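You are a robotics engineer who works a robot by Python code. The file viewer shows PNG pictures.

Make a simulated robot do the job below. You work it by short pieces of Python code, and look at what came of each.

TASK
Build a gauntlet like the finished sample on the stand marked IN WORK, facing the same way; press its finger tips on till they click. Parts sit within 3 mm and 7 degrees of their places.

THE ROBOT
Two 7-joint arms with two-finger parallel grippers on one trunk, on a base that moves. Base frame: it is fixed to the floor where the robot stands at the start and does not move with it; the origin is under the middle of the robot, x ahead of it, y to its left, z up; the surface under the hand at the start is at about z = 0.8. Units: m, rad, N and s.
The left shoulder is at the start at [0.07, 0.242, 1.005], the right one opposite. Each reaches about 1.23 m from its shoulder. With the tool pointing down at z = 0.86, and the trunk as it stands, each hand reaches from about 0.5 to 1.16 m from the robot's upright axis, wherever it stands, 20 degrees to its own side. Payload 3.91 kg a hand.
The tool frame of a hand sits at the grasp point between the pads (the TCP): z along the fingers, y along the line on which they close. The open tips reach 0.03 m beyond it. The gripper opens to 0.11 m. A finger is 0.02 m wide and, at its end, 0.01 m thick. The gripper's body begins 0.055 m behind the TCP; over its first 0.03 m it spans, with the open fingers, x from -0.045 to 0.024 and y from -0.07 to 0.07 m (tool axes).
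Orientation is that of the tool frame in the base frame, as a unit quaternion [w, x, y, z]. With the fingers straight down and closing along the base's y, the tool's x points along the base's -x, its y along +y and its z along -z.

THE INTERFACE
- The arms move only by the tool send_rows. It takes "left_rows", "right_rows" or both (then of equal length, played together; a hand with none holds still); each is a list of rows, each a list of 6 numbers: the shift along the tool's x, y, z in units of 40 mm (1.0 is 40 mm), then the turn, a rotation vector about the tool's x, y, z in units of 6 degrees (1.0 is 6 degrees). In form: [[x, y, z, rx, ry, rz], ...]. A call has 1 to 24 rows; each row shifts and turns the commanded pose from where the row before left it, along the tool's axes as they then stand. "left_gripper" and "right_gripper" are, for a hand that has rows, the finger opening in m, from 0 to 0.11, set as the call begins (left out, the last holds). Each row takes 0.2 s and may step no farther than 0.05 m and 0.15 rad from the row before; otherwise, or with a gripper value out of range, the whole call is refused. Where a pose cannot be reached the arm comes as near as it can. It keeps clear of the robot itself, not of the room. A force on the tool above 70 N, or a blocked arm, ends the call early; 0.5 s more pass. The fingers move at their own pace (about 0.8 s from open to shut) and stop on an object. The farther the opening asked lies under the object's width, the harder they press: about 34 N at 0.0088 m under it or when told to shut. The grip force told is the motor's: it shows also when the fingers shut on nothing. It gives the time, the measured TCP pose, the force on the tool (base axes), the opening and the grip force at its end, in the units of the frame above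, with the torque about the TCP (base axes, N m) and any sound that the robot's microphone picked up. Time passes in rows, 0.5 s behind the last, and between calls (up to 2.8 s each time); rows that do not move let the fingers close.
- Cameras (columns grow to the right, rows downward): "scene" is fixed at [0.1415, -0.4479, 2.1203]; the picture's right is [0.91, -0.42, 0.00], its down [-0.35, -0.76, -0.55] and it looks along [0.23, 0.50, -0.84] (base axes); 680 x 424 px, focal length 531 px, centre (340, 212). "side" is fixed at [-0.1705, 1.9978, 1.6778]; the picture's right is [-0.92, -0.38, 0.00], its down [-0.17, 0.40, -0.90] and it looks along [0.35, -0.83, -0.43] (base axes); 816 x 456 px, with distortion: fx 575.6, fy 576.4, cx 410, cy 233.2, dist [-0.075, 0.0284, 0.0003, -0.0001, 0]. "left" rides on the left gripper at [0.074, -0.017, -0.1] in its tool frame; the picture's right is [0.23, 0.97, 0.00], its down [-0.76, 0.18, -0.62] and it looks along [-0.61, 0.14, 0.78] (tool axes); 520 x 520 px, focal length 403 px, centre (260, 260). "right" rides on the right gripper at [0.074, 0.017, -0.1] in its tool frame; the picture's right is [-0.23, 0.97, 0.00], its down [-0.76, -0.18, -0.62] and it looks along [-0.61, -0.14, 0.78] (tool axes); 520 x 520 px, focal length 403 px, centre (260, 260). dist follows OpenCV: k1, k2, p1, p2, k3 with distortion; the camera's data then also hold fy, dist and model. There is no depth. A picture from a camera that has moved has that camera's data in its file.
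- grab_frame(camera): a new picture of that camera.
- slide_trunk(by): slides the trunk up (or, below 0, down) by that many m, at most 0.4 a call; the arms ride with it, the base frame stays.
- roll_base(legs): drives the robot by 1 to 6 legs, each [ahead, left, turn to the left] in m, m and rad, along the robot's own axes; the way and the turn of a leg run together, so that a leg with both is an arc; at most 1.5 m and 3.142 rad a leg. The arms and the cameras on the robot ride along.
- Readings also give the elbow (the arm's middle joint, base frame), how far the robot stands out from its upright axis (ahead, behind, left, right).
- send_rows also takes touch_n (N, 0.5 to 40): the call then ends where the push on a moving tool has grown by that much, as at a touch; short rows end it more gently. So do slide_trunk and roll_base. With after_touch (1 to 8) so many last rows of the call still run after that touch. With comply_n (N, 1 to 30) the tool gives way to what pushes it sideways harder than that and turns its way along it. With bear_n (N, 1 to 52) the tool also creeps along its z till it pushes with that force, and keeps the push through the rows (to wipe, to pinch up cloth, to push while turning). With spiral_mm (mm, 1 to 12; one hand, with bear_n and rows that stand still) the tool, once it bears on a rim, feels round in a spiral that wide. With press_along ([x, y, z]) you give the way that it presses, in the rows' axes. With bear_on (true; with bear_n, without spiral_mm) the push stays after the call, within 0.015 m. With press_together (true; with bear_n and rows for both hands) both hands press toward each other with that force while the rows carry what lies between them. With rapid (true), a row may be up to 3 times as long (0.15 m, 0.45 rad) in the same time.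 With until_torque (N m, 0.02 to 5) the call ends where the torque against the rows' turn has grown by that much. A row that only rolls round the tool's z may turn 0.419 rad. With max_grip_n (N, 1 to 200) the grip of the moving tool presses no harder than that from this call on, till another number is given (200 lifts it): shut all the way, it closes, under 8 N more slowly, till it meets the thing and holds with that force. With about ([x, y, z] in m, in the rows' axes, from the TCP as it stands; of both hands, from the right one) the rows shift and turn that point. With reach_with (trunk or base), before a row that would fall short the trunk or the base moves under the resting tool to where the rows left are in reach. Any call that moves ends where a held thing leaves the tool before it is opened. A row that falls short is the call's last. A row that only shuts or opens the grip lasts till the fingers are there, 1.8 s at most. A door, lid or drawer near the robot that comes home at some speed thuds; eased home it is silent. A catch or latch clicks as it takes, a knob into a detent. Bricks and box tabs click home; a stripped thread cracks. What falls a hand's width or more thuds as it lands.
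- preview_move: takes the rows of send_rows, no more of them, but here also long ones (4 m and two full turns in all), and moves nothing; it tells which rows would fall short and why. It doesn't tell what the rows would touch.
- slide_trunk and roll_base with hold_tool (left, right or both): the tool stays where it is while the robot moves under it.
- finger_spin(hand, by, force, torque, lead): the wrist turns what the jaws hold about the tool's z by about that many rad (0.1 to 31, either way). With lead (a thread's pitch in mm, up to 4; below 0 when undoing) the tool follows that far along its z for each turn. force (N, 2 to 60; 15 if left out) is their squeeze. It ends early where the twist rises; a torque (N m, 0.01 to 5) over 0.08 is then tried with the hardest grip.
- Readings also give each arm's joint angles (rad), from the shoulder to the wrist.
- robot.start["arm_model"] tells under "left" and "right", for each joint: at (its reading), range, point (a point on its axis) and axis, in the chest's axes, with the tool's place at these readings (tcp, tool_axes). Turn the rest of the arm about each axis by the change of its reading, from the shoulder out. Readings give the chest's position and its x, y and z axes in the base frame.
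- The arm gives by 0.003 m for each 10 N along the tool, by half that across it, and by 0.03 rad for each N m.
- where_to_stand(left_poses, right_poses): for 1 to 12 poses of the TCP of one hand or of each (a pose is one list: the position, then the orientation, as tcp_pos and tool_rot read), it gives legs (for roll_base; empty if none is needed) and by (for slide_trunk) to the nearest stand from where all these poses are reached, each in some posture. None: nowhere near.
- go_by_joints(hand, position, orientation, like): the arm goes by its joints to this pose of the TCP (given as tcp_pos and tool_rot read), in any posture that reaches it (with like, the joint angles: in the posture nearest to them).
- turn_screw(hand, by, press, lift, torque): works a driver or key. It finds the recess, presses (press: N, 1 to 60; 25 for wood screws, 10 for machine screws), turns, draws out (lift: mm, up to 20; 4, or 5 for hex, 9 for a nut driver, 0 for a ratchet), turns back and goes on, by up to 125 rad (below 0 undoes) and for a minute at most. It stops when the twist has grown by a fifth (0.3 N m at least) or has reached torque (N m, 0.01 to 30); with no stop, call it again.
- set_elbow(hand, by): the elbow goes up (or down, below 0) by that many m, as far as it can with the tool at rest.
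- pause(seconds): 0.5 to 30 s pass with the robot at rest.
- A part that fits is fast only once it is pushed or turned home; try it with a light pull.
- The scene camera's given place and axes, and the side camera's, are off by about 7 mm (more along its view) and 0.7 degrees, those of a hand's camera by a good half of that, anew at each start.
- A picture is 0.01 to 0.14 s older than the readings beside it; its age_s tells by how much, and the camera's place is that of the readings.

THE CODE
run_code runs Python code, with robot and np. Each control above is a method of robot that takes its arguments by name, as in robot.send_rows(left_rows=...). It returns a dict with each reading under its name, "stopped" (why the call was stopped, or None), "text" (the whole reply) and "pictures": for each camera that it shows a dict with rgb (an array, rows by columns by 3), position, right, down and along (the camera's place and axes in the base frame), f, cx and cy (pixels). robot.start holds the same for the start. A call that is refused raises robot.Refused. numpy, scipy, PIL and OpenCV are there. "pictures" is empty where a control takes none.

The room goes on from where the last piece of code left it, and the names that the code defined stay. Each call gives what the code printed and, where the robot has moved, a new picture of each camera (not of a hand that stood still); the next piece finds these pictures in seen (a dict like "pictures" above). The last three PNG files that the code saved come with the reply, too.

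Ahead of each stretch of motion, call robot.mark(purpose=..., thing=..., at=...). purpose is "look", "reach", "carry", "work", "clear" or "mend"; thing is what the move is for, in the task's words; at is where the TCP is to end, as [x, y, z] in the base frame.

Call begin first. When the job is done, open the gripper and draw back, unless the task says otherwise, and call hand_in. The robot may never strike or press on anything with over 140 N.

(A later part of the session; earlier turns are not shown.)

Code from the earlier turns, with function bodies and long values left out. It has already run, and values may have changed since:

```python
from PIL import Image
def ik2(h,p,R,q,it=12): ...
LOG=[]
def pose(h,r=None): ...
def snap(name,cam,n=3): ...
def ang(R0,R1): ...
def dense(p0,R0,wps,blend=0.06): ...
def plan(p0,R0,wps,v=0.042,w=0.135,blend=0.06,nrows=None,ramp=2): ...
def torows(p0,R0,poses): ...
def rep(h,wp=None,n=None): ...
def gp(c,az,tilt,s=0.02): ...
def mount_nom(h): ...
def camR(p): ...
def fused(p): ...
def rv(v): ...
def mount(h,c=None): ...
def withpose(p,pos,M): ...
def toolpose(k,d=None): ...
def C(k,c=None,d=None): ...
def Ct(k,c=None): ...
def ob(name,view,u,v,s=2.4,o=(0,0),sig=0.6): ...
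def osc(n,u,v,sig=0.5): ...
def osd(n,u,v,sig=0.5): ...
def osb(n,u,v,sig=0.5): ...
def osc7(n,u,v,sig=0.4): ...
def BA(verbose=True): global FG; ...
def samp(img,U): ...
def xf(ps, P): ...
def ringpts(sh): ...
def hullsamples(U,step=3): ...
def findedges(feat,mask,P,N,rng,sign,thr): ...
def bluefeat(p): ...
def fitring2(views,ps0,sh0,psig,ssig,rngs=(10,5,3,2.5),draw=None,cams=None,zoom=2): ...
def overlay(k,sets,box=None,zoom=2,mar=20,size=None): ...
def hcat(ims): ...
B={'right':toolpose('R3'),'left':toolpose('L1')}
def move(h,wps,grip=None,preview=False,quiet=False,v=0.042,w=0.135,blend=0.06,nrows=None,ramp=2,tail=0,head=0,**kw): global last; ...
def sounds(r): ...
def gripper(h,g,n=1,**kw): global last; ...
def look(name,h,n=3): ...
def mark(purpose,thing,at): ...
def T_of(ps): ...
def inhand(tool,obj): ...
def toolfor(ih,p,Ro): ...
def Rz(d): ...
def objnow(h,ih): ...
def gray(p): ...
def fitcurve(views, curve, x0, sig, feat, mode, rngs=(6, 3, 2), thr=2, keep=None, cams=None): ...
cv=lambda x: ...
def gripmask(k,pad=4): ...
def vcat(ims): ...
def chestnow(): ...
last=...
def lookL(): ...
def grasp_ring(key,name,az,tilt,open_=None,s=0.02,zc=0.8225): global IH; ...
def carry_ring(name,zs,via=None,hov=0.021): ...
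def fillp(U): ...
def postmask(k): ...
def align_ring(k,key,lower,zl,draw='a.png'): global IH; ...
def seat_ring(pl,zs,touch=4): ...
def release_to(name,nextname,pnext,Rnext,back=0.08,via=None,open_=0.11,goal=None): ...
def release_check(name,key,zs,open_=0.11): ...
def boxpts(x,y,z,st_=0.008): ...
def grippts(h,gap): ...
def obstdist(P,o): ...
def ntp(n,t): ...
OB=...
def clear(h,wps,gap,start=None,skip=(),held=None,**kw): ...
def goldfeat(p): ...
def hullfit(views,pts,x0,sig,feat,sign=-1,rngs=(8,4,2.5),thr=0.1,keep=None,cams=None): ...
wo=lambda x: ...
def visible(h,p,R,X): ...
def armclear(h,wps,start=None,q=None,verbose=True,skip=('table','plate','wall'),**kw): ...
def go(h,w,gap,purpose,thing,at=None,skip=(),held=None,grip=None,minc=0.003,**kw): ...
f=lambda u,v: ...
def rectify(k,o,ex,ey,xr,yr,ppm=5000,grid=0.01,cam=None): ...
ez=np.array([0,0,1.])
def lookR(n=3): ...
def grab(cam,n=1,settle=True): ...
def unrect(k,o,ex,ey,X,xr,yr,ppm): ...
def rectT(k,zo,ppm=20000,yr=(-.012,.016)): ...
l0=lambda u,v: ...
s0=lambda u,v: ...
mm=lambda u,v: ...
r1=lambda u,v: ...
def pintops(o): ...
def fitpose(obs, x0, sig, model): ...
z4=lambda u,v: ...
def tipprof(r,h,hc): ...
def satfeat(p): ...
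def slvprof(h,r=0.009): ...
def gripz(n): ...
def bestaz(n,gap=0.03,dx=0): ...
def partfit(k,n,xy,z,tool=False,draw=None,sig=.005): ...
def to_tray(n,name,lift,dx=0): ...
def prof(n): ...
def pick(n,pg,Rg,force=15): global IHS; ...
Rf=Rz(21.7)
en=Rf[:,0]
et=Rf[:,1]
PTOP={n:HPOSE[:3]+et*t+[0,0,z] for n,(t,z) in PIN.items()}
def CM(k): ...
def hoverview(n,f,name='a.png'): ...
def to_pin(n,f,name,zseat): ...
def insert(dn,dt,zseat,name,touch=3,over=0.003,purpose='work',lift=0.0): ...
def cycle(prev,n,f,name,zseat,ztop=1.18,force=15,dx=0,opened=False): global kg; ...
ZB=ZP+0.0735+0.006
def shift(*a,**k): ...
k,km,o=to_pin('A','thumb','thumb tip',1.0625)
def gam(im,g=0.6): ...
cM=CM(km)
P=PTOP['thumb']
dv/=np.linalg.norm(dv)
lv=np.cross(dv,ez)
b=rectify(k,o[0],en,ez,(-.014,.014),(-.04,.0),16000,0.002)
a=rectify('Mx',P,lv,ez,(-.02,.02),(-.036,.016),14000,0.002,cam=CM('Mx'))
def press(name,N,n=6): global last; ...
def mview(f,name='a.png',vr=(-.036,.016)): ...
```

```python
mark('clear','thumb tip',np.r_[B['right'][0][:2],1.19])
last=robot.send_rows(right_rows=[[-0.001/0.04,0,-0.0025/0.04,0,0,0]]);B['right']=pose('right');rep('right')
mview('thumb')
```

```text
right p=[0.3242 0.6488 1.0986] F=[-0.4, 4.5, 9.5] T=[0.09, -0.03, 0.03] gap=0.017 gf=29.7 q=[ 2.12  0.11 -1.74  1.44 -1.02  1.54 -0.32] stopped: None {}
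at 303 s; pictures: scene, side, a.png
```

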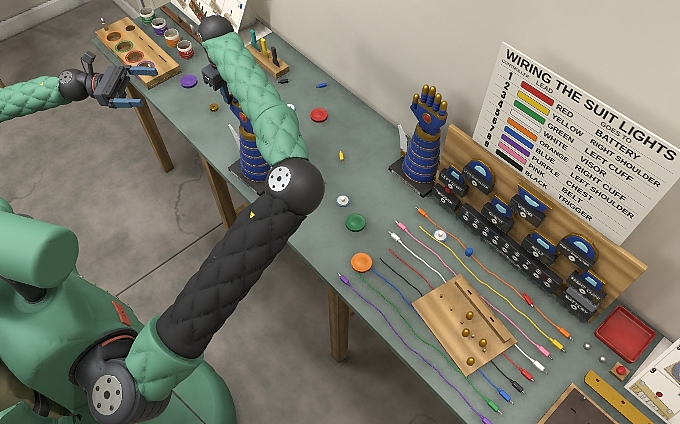

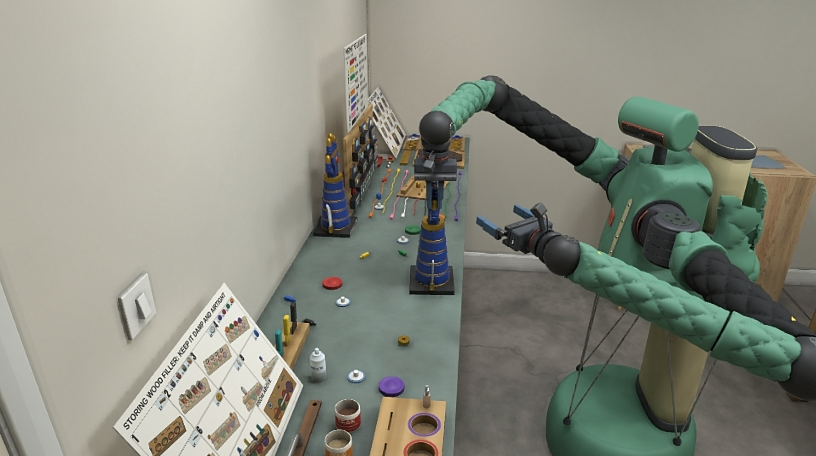

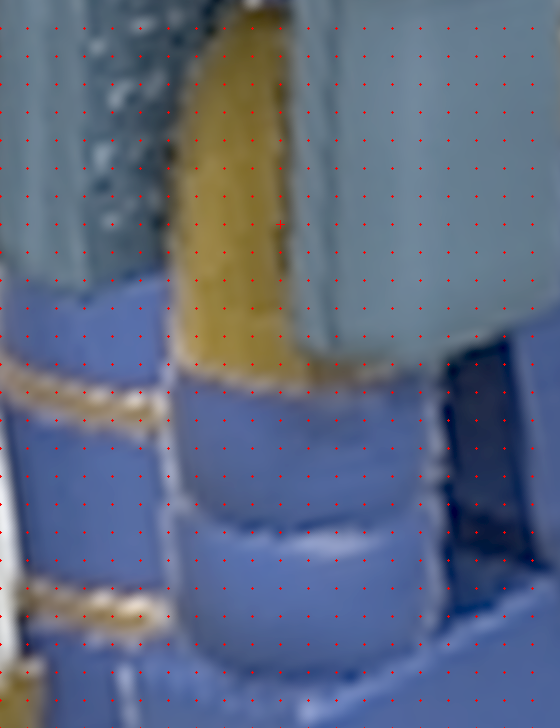

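```python
last=robot.send_rows(right_rows=[[0,0,-0.0045/0.04,0,0,0]]);B['right']=pose('right');rep('right')
a=mview('thumb')
gripper('right',0.032);B['right']=pose('right')
b=mview('thumb');hcat([a,b]).save('a.png')
```

```text
right p=[0.3243 0.6469 1.0991] F=[0.1, 2.1, 2.4] T=[0.11, 0.01, 0.01] gap=0.017 gf=28.9 q=[ 2.12  0.11 -1.74  1.44 -1.02  1.54 -0.32] stopped: None {}
right p=[0.3251 0.6486 1.0991] F=[-0.3, -0.1, -0.5] T=[0.0, 0.01, -0.01] gap=0.0318 gf=0.0 q=[ 2.12  0.11 -1.74  1.44 -1.02  1.54 -0.32] err=[0.8 1.7 0. ] mm rot=[0. 0. 0.] rows=None stopped: None {'left_mean force': [0.15, -0.06, 0.0], 'right_mean force': [0.27, 0.3, 0.66]}
at 305 s; pictures: scene, right, side, a.png
```

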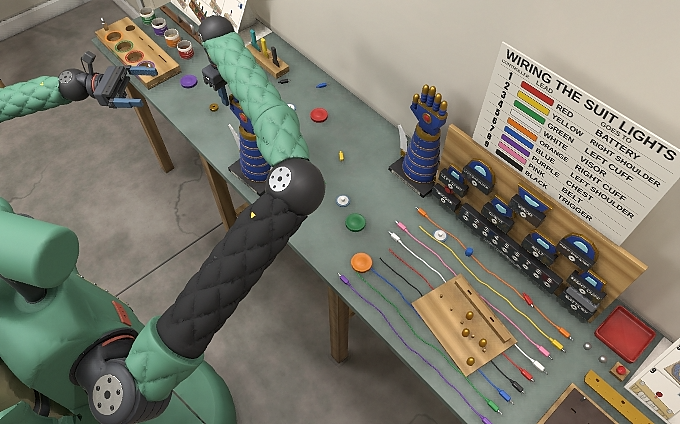

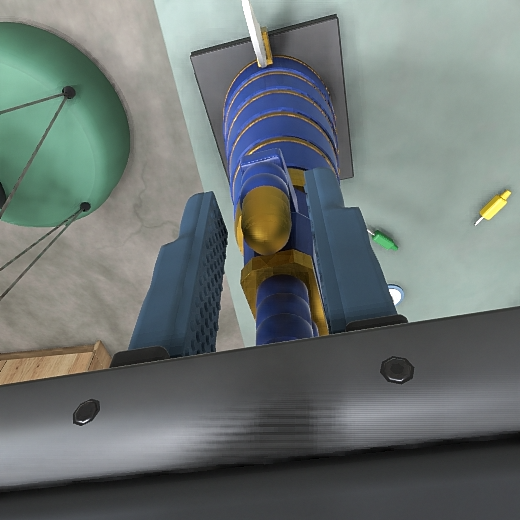

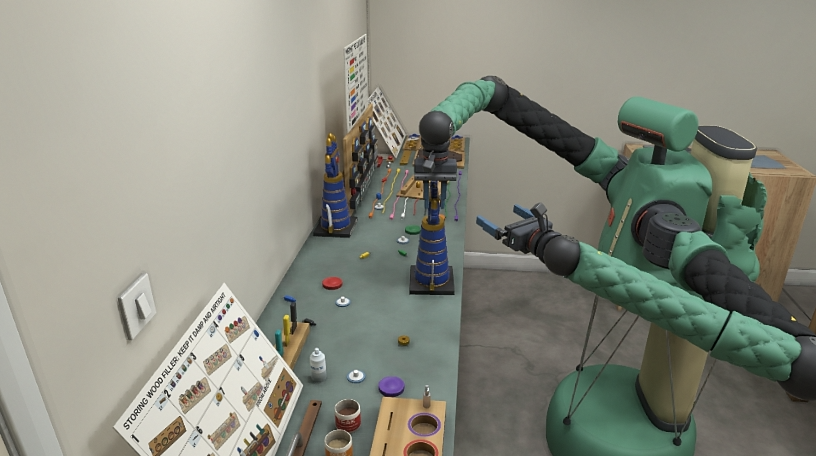

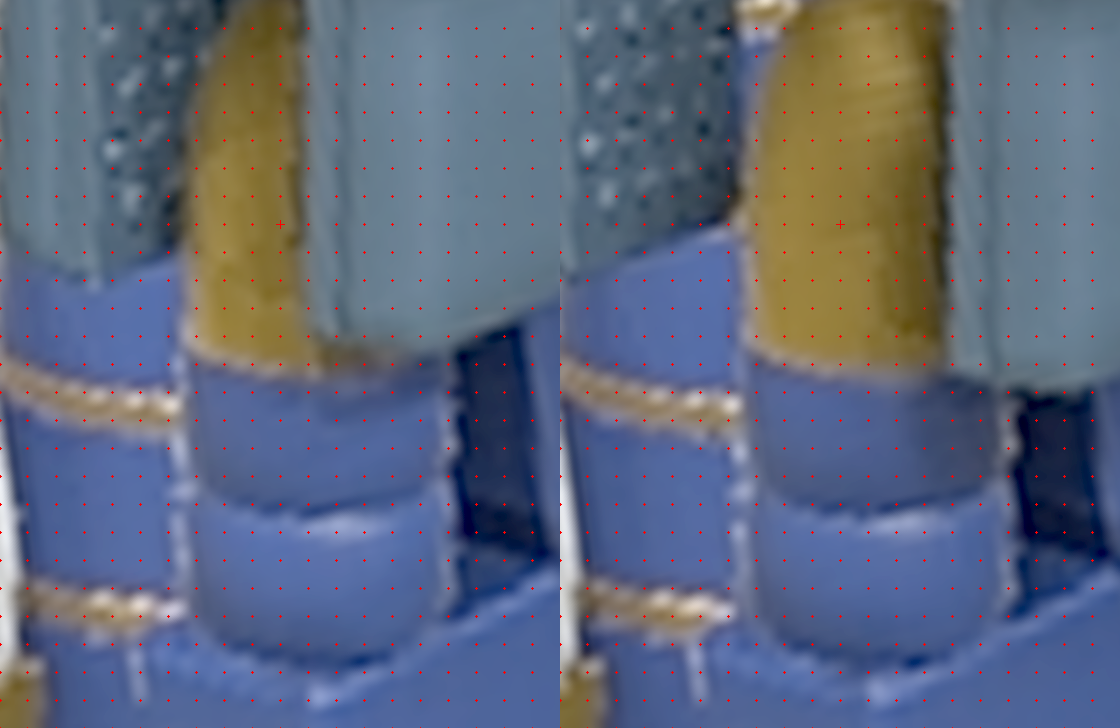

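```python
OB['tipThumb']=('cyl',*PTOP['thumb'][:2],.009,1.090)
def gripz(n): return 0.0047
k,km,o=cycle('thumb tip','C','little','little finger tip',ZB+0.02,ztop=1.185,force=30,opened=True)
def zoomview(f,k,km,o,name='a.png'):
    cM=CM(km);P=PTOP[f];dv=np.r_[(P-cM['position'])[:2],0];dv/=np.linalg.norm(dv);lv=np.cross(dv,ez)
    a=rectify(km,P,lv,ez,(-.014,.016),(-.016,.016),20000,0.002,cam=cM)
    b=rectify(k,o[0],en,ez,(-.014,.014),(-.04,.0),16000,0.002)
    hcat([gam(a),gam(b)]).save(name)
zoomview('little',k,km,o,'c.png')
```

```text
az 115 clearance 8.8
clearance: [(('finger', 'hand'), 7, 0.0), (('finger', 'tipThumb'), 7, 0.0), (('finger', 'thumbS'), 12, 0.0), (('finger', 'thumb'), 12, 0.0), (('finger', 'slvIndex'), 16, 0.0), (('finger', 'pins'), 19, 0.18)]
arm: [(('fore', 'pins'), 115, 0.0), (('fore', 'slvMid'), 126, 0.0), (('fore', 'slvRing'), 135, 0.0)] joint margin (np.float64(0.3), 6, 0.83) err 0.0 q [ 1.8   1.27 -1.74  1.58 -1.5   1.62 -1.36] elbow [ 0.22 -0.41  1.04]
right p=[ 0.6409 -0.1423  0.8855] F=[1.2, -1.0, 0.1] T=[-0.02, -0.02, 0.02] gap=0.0318 gf=0.0 q=[ 1.97  1.27 -1.94  1.59 -1.46  1.58 -1.36] err=[-0.6971 -0.9857  1.3   ] mm rot=[-0.16 -0.04  0.07] rows=27 stopped: None {}
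n [62] med 0.22
seen at [ 0.6405 -0.1391  0.8075] [-1.0594  2.1945]
right p=[ 0.6431 -0.138   0.8415] F=[0.0, -0.2, -1.0] T=[0.01, 0.03, 0.01] gap=0.0318 gf=0.0 q=[ 1.94  1.27 -1.98  1.6  -1.47  1.51 -1.35] err=[ 2.5623  1.1198 -0.7   ] mm rot=[-0.16 -0.04  0.  ] rows=7 stopped: None {}
right p=[ 0.6432 -0.1385  0.8417] F=[-0.9, 0.6, 2.1] T=[0.02, 0.0, 0.02] gap=0.0169 gf=28.2 q=[ 1.94  1.27 -1.98  1.6  -1.47  1.51 -1.36] err=[ 2.6623  0.6198 -0.5   ] mm rot=[ 0.1  -0.06  0.16] rows=None stopped: None {'left_mean force': [0.06, 0.07, 0.11], 'right_mean force': [-0.26, 0.1, 0.69]}
n [27] med 0.25
in hand [ 0.0247 -0.1742 34.2124] tool tilt [-0.01  0.07]
clearance: [(('held', 'pins'), -2, 0.99), (('finger', 'pins'), 5, 0.99), (('held', 'peg2'), 7, 0.0), (('finger', 'peg2'), 7, 0.0), (('finger', 'peg1'), 10, 0.0), (('finger', 'iB'), 15, 0.0)]
arm: [(('fore', 'iE'), 164, 0.0), (('fore', 'iB'), 165, 0.0), (('fore', 'iD'), 166, 0.0)] joint margin (np.float64(0.27), 6, 0.3) err 0.0 q [ 2.19  0.23 -1.75  1.46 -0.97  1.62 -0.41] elbow [0.31 0.06 1.31]
right p=[0.3623 0.5616 1.1646] F=[0.7, 0.6, -0.3] T=[-0.02, -0.02, 0.01] gap=0.0169 gf=29.1 q=[ 2.17  0.25 -1.71  1.49 -1.    1.64 -0.38] err=[ 1.1835  1.7253 -1.6124] mm rot=[-0.13 -0.1  -0.1 ] rows=24 stopped: None {}
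right p=[0.3624 0.5607 1.1503] F=[0.4, -0.2, 0.4] T=[0.02, 0.04, -0.01] gap=0.0169 gf=28.9 q=[ 2.17  0.25 -1.73  1.5  -1.    1.62 -0.38] err=[ 1.2835  0.8253 -1.9124] mm rot=[-0.13 -0.1  -0.1 ] rows=5 stopped: None {}
part-pin by readings (n,t,z) [ 1.3 -0.   2.2] in-hand shift (array([-0.2 , -3.77]), 0.821)
lv [-0.866 -0.5    0.   ]
at 322 s; pictures: scene, right, side, b.png, a.png, c.png
```

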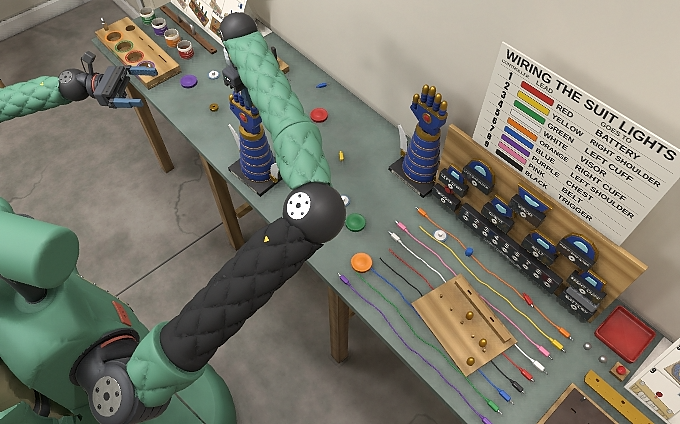

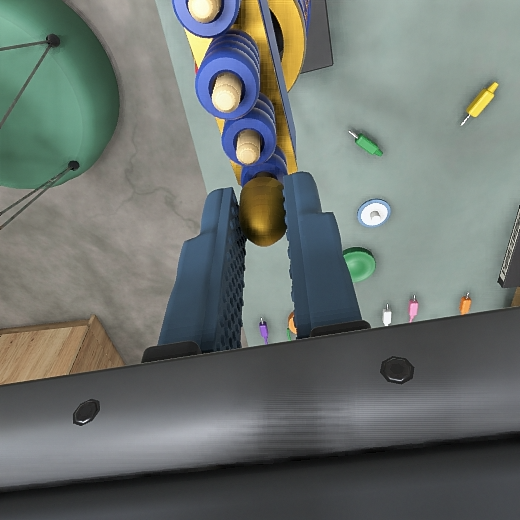

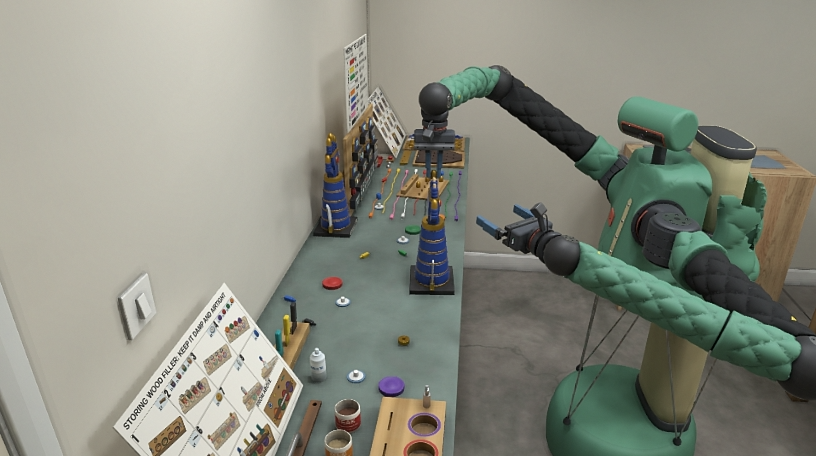

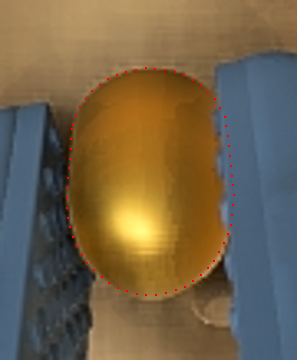

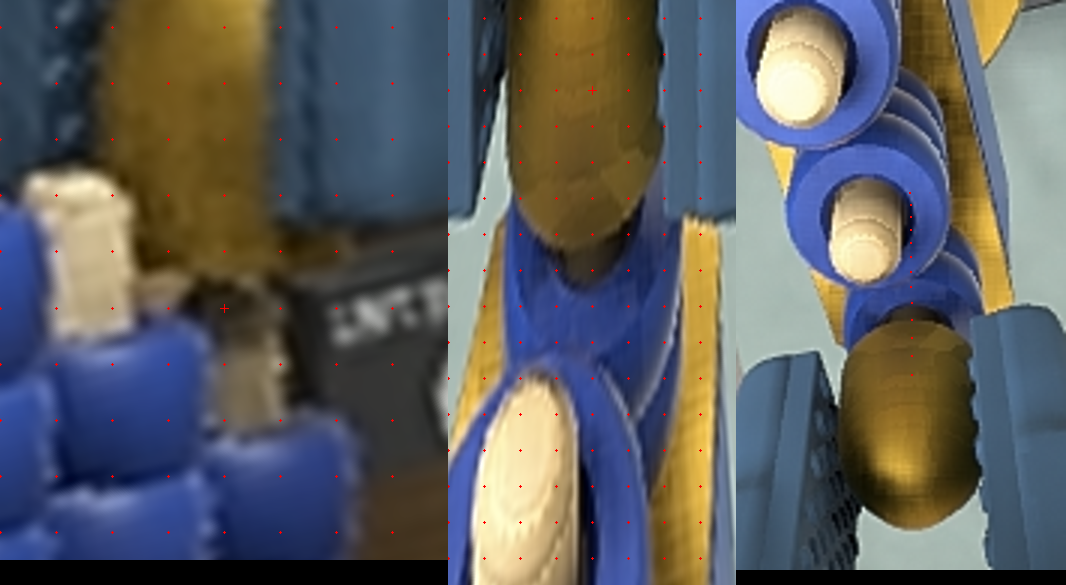

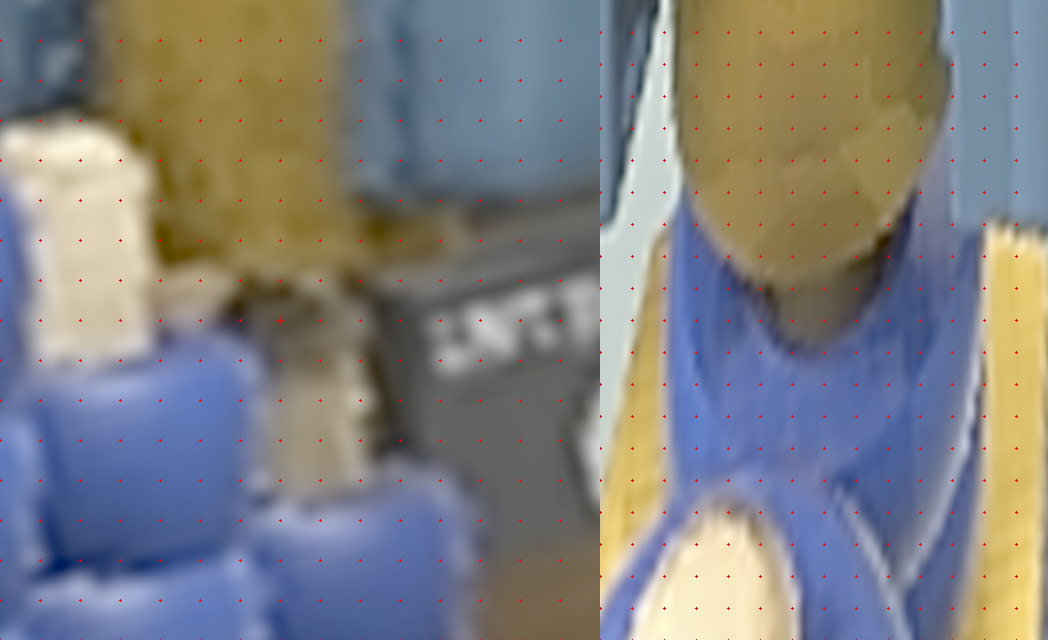

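```python
def fit_tip(f,dn,dt,zseat,name,N=12):
    dz=insert(dn,dt,zseat,name,touch=3,over=0.002)
    if 'heard' in last: print('HEARD',last['heard'])
    a=mview(f)
    if dz<0.009:
        press(name,N,5)
    hcat([a,mview(f)]).save('a.png')
fit_tip('little',0.3,-0.6,ZB+0.02,'little finger tip')
```

```text
right p=[0.3634 0.5604 1.1457] F=[-0.5, 1.3, -2.3] T=[0.04, 0.04, -0.02] gap=0.0169 gf=28.4 q=[ 2.17  0.26 -1.73  1.51 -1.01  1.61 -0.38] err=[ 0.6139  0.5203 10.9876] mm rot=[-0.23 -0.04 -0.1 ] rows=7 stopped: stopped in row 5 (right hand): the force on the tool changed by as much as was asked; the commanded pose now lies on the row's line, as far along as the tool got {'stopped in row 5 (right hand)': "the force on the tool changed by as much as was asked; the commanded pose now lies on the row's line, as far along as the tool got"}
above seat (mm) 8.9 in-hand shift (array([-0.  , -3.58]), 0.82)
right p=[0.3618 0.5602 1.1396] F=[0.5, -0.1, 9.5] T=[-0.02, -0.06, -0.02] gap=0.0169 gf=28.6 q=[ 2.16  0.26 -1.73  1.52 -1.01  1.6  -0.37] stopped: None {'left_mean force': [-0.02, 0.03, 0.2], 'right_mean force': [-0.39, -0.02, 5.88], 'heard': 'snap'}
['clock: 324.6', 'heard: snap']
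moved mm [-1.4  0.6 -6. ]
at 325 s; pictures: scene, right, side, a.png
```

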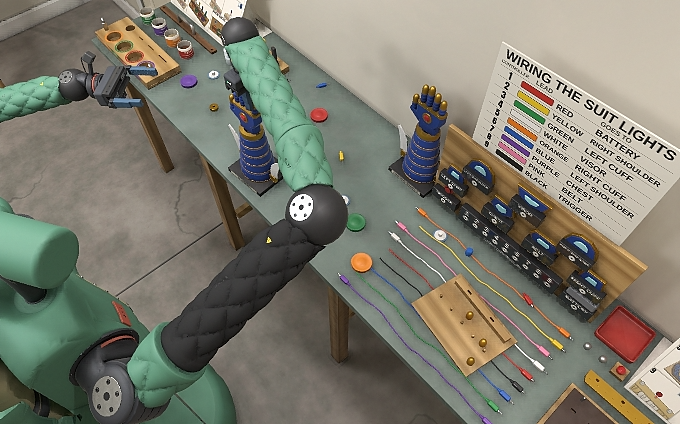

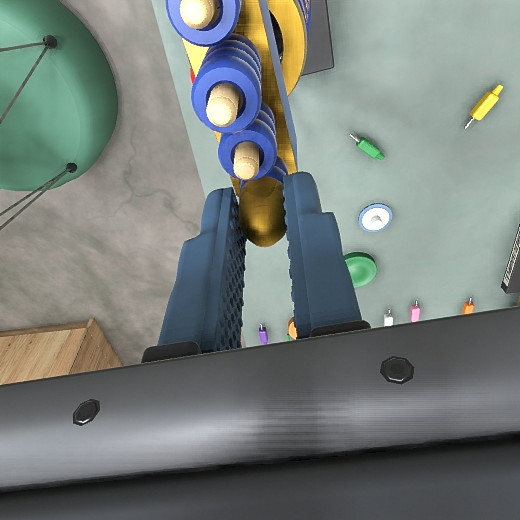

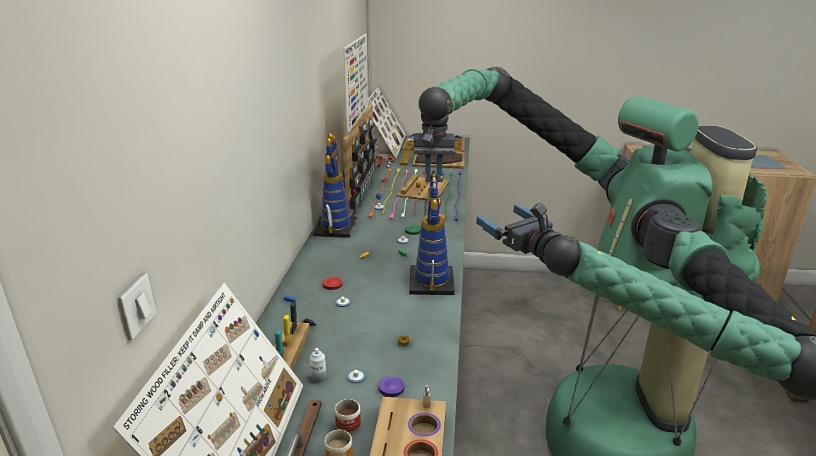

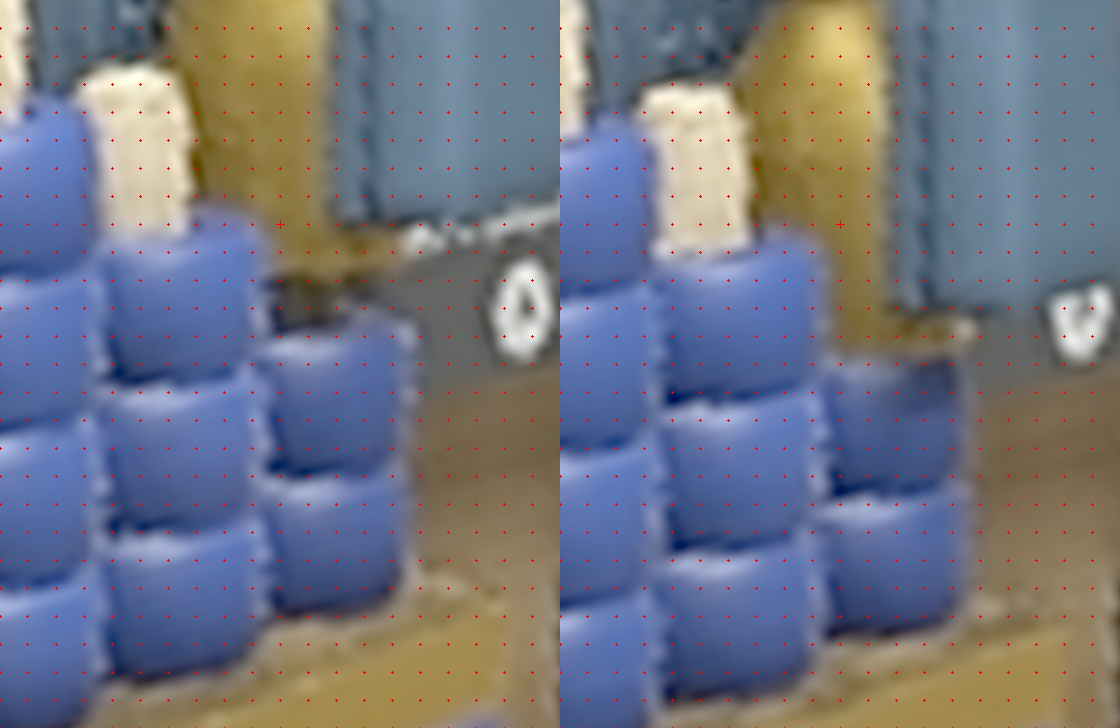

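```python
def letgo(name,ztop=1.195):
    global last
    mark('clear',name,np.r_[B['right'][0][:2],ztop])
    last=robot.send_rows(right_rows=[[0,0,-0.003/0.04,0,0,0],[0.]*6],right_gripper=0.032);LOG.append({k:v for k,v in last.items() if k!='pictures'})
    B['right']=pose('right');rep('right');assert last['right_finger_gap']>0.028
letgo('little finger tip')
OB['tipLittle']=('cyl',*PTOP['little'][:2],.009,ZB+.047)
k,km,o=cycle('little finger tip','B','ring','ring finger tip',ZB+0.03,ztop=1.19,force=30,opened=True)
zoomview('ring',k,km,o,'c.png')
```

```text
right p=[0.3623 0.56   1.1375] F=[-0.6, 0.9, -0.1] T=[-0.03, -0.01, 0.0] gap=0.032 gf=0.1 q=[ 2.16  0.26 -1.73  1.52 -1.01  1.6  -0.37] stopped: None {}
az 165 clearance 9.1
clearance: [(('finger', 'tipLittle'), 7, 0.0), (('finger', 'slvLittle'), 10, 0.0), (('finger', 'slvRing'), 10, 0.0), (('finger', 'pins'), 12, 0.0), (('finger', 'iB'), 23, 0.99), (('finger', 'rackT'), 28, 0.99)]
arm: [(('fore', 'board'), 136, 0.94), (('fore', 'pins'), 155, 0.0), (('fore', 'tipLittle'), 158, 0.0)] joint margin (np.float64(0.31), 6, 0.75) err 0.0 q [ 1.8   1.18 -1.75  1.49 -1.49  1.61 -2.23] elbow [ 0.26 -0.38  1.05]
right p=[ 0.6753 -0.1051  0.88  ] F=[0.5, -0.4, 0.6] T=[0.01, -0.01, -0.02] gap=0.032 gf=0.1 q=[ 1.86  1.19 -1.83  1.51 -1.46  1.58 -2.22] err=[-1.0234  0.794  -4.2   ] mm rot=[ 0.39  0.3  -0.29] rows=23 stopped: None {}
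n [63] med 0.26
seen at [ 0.6763 -0.1035  0.8075] [0.0088 2.4097]
right p=[ 0.6754 -0.1042  0.8419] F=[-0.2, 0.4, 0.2] T=[0.0, 0.01, -0.05] gap=0.032 gf=0.2 q=[ 1.83  1.19 -1.86  1.52 -1.48  1.52 -2.22] err=[-0.9322 -0.7157 -0.3   ] mm rot=[ 0.21 -0.14 -0.29] rows=7 stopped: None {}
right p=[ 0.6754 -0.1037  0.8421] F=[0.5, -0.1, -0.3] T=[0.0, 0.02, 0.0] gap=0.0172 gf=28.4 q=[ 1.83  1.19 -1.86  1.52 -1.47  1.52 -2.22] err=[-0.9322 -0.2157 -0.1   ] mm rot=[ 0.11 -0.01  0.3 ] rows=None stopped: None {'left_mean force': [-0.05, -0.06, 0.2], 'right_mean force': [0.03, -0.02, -0.06]}
n [27] med 0.02
in hand [-0.9755 -0.2209 35.6151] tool tilt [0.02 0.13]
clearance: [(('held', 'pins'), 8, 0.99), (('finger', 'peg1'), 10, 0.0), (('finger', 'rackT'), 11, 0.0), (('held', 'tipLittle'), 13, 0.99), (('finger', 'pins'), 15, 0.99), (('held', 'peg1'), 16, 0.0)]
arm: [(('fore', 'board'), 135, 0.0), (('fore', 'iE'), 165, 0.0), (('fore', 'iD'), 168, 0.0)] joint margin (np.float64(0.29), 6, 0.38) err 0.0 q [ 2.2   0.18 -1.75  1.41 -0.95  1.63 -0.42] elbow [0.3  0.09 1.32]
right p=[0.3554 0.5847 1.1728] F=[-0.2, 0.1, 0.1] T=[0.01, 0.01, 0.03] gap=0.0172 gf=28.2 q=[ 2.16  0.21 -1.69  1.44 -1.01  1.66 -0.37] err=[ 2.8626  3.4534 -4.8153] mm rot=[-0.35 -0.11 -0.35] rows=24 stopped: None {}
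right p=[0.3561 0.5829 1.1597] F=[-0.1, 0.2, 0.4] T=[0.03, 0.0, -0.01] gap=0.0172 gf=28.0 q=[ 2.15  0.21 -1.69  1.45 -1.02  1.65 -0.37] err=[ 3.5626  1.6534 -3.9153] mm rot=[-0.45 -0.04 -0.35] rows=5 stopped: None {}
part-pin by readings (n,t,z) [4.3 0.1 0.1] in-hand shift None
lv [-0.852 -0.523  0.   ]
at 341 s; pictures: scene, right, side, b.png, a.png, c.png
```

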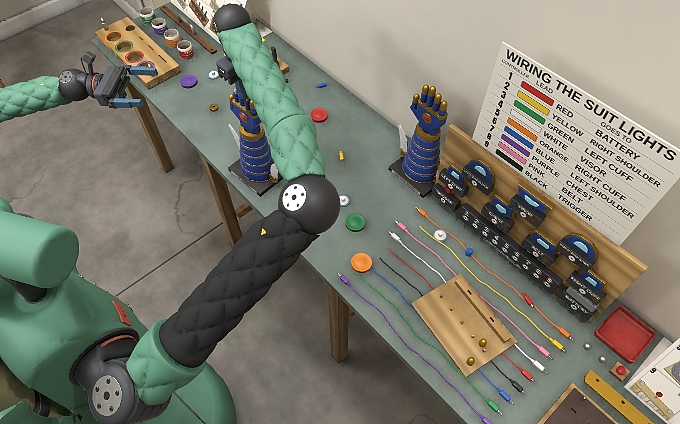

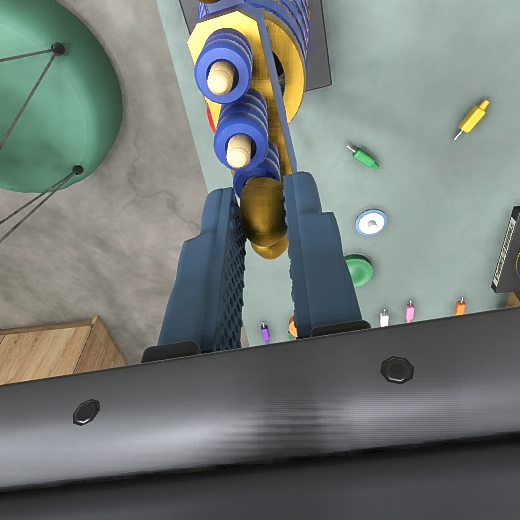

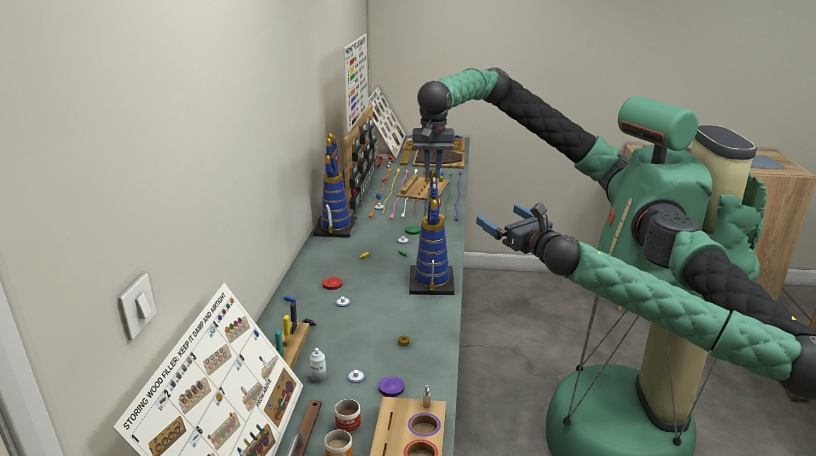

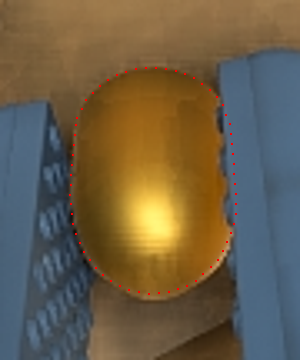

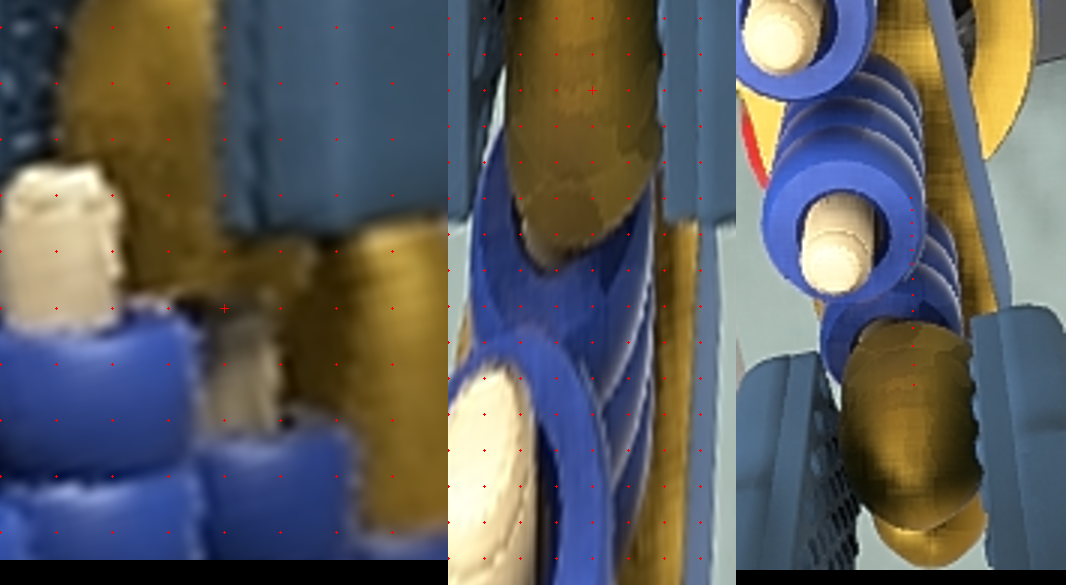

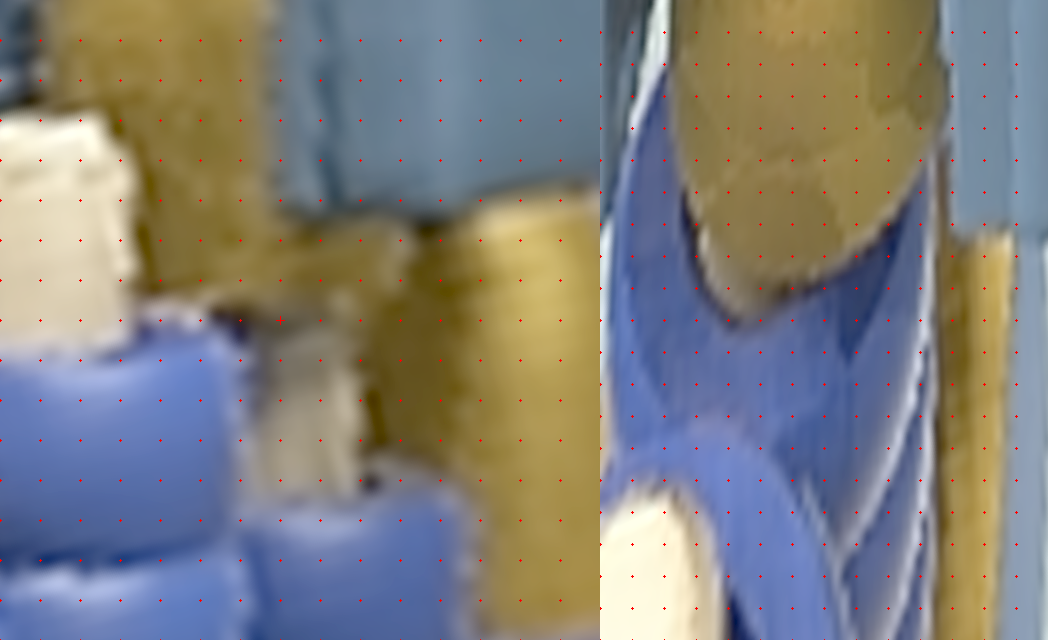

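```python
def fit_tip(f,dn,dt,zseat,name,N=12,lift=0):
    dz=insert(dn,dt,zseat,name,touch=3,over=0.002,lift=lift)
    if 'heard' in last: print('HEARD',last['heard'])
    a=mview(f)
    if dz<0.0095:
        press(name,N,5)
    hcat([a,mview(f)]).save('a.png')
fit_tip('ring',-3.0,0.0,ZB+0.03,'ring finger tip',lift=0.001)
```

```text
right p=[0.3534 0.581  1.1567] F=[0.6, 0.7, -0.6] T=[-0.01, -0.01, -0.02] gap=0.0172 gf=28.1 q=[ 2.15  0.22 -1.68  1.48 -1.02  1.64 -0.36] err=[-0.3273 -0.829  10.5847] mm rot=[ 0.38 -0.05 -0.19] rows=7 stopped: stopped in row 5 (right hand): the force on the tool changed by as much as was asked; the commanded pose now lies on the row's line, as far along as the tool got {'stopped in row 5 (right hand)': "the force on the tool changed by as much as was asked; the commanded pose now lies on the row's line, as far along as the tool got"}
above seat (mm) 8.3 in-hand shift (array([-3.42, -5.13]), 0.788)
right p=[0.3523 0.5813 1.1498] F=[0.1, 0.0, 5.9] T=[0.02, -0.02, -0.01] gap=0.0172 gf=28.0 q=[ 2.14  0.22 -1.69  1.48 -1.03  1.63 -0.35] stopped: None {'left_mean force': [-0.09, -0.02, 0.18], 'right_mean force': [0.27, 0.47, 6.15], 'heard': 'snap'}
['clock: 343.4', 'heard: snap']
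moved mm [-1.4  1.1 -6.6]
at 343 s; pictures: scene, right, side, a.png
```

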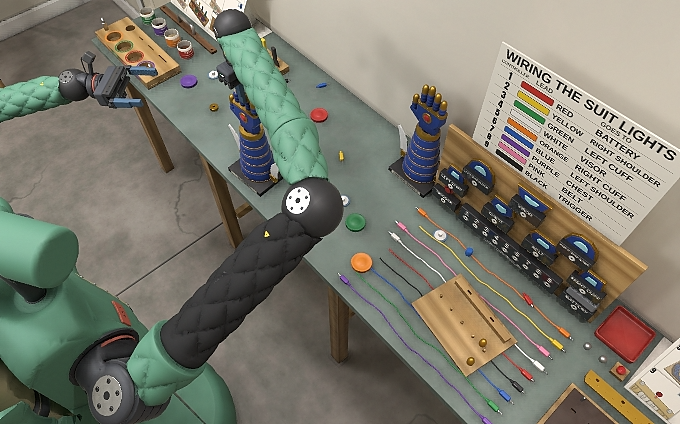

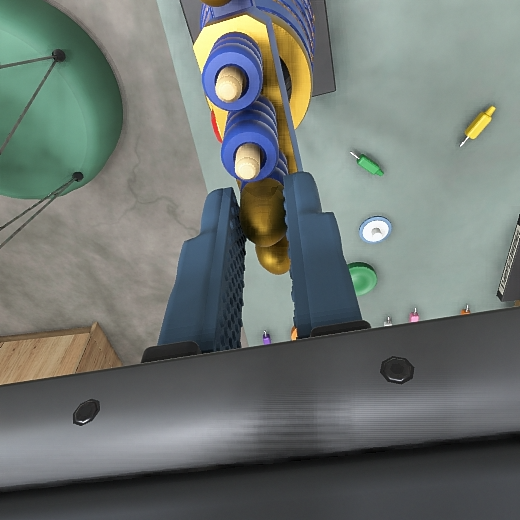

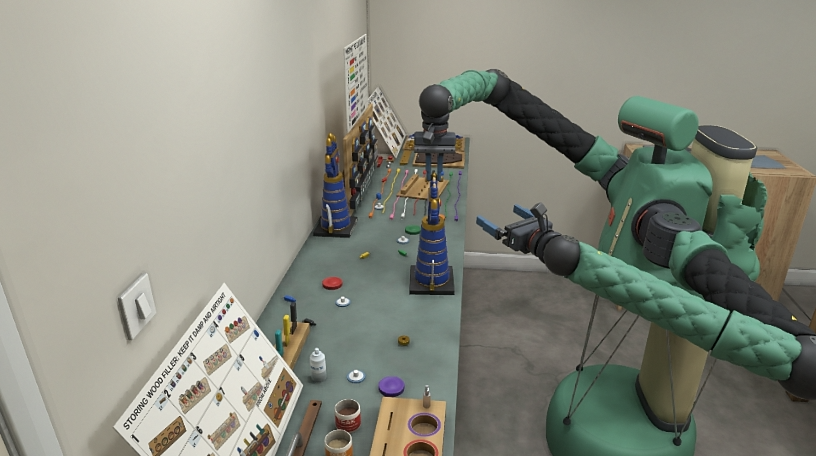

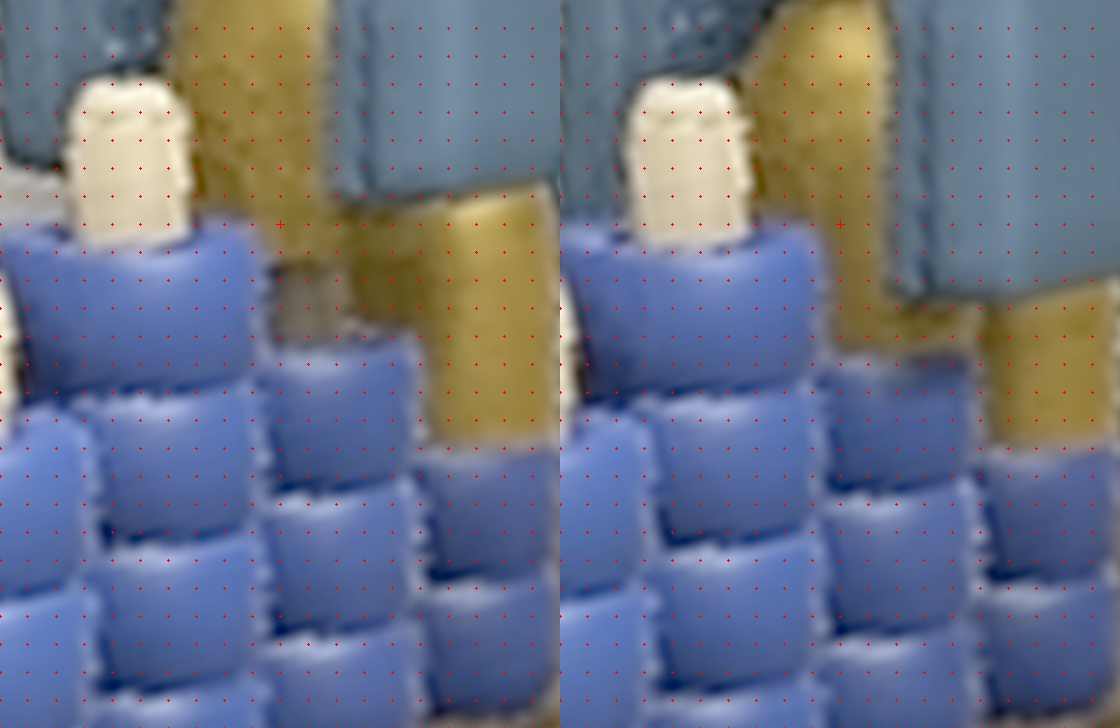

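```python
def to_pin(n,f,name,zseat):
    P=PTOP[f];o=objnow('right',IHS);OB.pop('i'+n,None);hp_=prof(n)@IHS[1].T+IHS[0]
    zc=max(1.172,P[2]+0.035)
    far=P-et*0.13;far[2]=zc
    w=[(*toolfor(IHS,o[0]+[0,0,0.06],o[1]),0.03),(*toolfor(IHS,far,Rf),0.1),(*toolfor(IHS,[P[0],P[1],zc],Rf),0.015),toolfor(IHS,P+[0,0,0.018],Rf)]
    go('right',w,0.018,'carry',name,at=toolfor(IHS,[P[0],P[1],zseat],Rf)[0],held=hp_,skip=('table',),v=0.042)
    dzr=(pose('right')[0]-B['right'][0])[2]
    move('right',[toolfor(IHS,P+[0,0,0.004-np.clip(dzr,-0.004,0.002)],Rf)],v=0.004,ramp=0,tail=1)
    return hoverview(n,f)
letgo('ring finger tip')
OB['tipRing']=('cyl',*PTOP['ring'][:2],.009,ZB+.057)
k,km,o=cycle('ring finger tip','E','index','index finger tip',ZB+0.03,ztop=1.195,force=30,opened=True)
zoomview('index',k,km,o,'c.png')
```

```text
right p=[0.3536 0.5808 1.1484] F=[0.9, 0.6, 0.3] T=[-0.02, -0.02, 0.0] gap=0.0321 gf=0.1 q=[ 2.14  0.22 -1.69  1.48 -1.03  1.63 -0.35] stopped: None {}
az 100 clearance 18.8
clearance: [(('finger', 'tipRing'), 7, 0.0), (('finger', 'slvMid'), 10, 0.0), (('finger', 'slvRing'), 11, 0.0), (('finger', 'tipLittle'), 11, 0.0), (('finger', 'pins'), 13, 0.0), (('finger', 'slvLittle'), 22, 0.0)]
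arm: [(('fore', 'tipRing'), 158, 0.0), (('fore', 'pins'), 162, 0.0), (('fore', 'tipLittle'), 166, 0.0)] joint margin (np.float64(0.25), 6, 0.77) err 0.0 q [ 1.79  1.39 -1.7   1.61 -1.53  1.65 -1.17] elbow [ 0.17 -0.45  1.03]
right p=[ 0.6149 -0.2082  0.8869] F=[-0.8, -0.3, -0.5] T=[-0.02, -0.02, 0.0] gap=0.0321 gf=0.1 q=[ 2.01  1.38 -1.95  1.62 -1.49  1.62 -1.18] err=[2.7658 1.0608 2.7   ] mm rot=[ 0.09 -0.07  0.55] rows=25 stopped: None {}
n [61] med 0.25
seen at [ 0.6126 -0.2071  0.8075] [0.4626 2.1425]
right p=[ 0.6124 -0.2069  0.8437] F=[0.7, 0.0, -0.6] T=[0.01, -0.01, 0.01] gap=0.0321 gf=0.1 q=[ 1.95  1.39 -1.96  1.64 -1.51  1.56 -1.15] err=[-0.1968  0.2183  1.5   ] mm rot=[-0.01  0.16 -0.51] rows=7 stopped: None {}
right p=[ 0.6122 -0.207   0.8438] F=[0.5, 0.7, 3.0] T=[0.01, -0.02, -0.03] gap=0.0167 gf=28.0 q=[ 1.95  1.39 -1.96  1.64 -1.5   1.56 -1.15] err=[-0.3968  0.1183  1.6   ] mm rot=[-0.01  0.16 -0.51] rows=None stopped: None {'left_mean force': [0.01, 0.0, -0.08], 'right_mean force': [0.09, 0.14, 0.4]}
n [26] med 0.5
in hand [-0.8888 -0.0398 36.865 ] tool tilt [-0.19 -0.01]
clearance: [(('held', 'pins'), 8, 0.99), (('finger', 'pins'), 16, 0.99), (('held', 'slvMid'), 20, 0.99), (('finger', 'peg3'), 25, 0.0), (('held', 'tipRing'), 26, 0.99), (('finger', 'slvMid'), 27, 0.99)]
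arm: [(('fore', 'iD'), 171, 0.0), (('fore', 'tipRing'), 174, 0.97), (('fore', 'pins'), 179, 0.97)] joint margin (np.float64(0.24), 6, 0.31) err 0.0 q [ 2.19  0.1  -1.74  1.34 -0.94  1.63 -0.4 ] elbow [0.29 0.13 1.32]
right p=[0.3352 0.6216 1.1756] F=[0.7, -0.3, 0.4] T=[0.01, 0.02, 0.0] gap=0.0167 gf=27.6 q=[ 2.16  0.14 -1.67  1.38 -1.    1.66 -0.36] err=[-1.2873 -0.5197 -3.2651] mm rot=[-0.39 -0.02  0.16] rows=27 stopped: None {}
right p=[0.3351 0.6221 1.1637] F=[-0.1, -0.6, 0.2] T=[0.01, 0.02, 0.0] gap=0.0167 gf=28.3 q=[ 2.15  0.14 -1.67  1.4  -1.01  1.65 -0.35] err=[-1.3873 -0.0197 -4.4302] mm rot=[-0.3  -0.08  0.32] rows=4 stopped: None {}
part-pin by readings (n,t,z) [-1.5 -0.5  2.8] in-hand shift None
lv [-0.818 -0.575  0.   ]
at 362 s; pictures: scene, right, side, b.png, a.png, c.png
```

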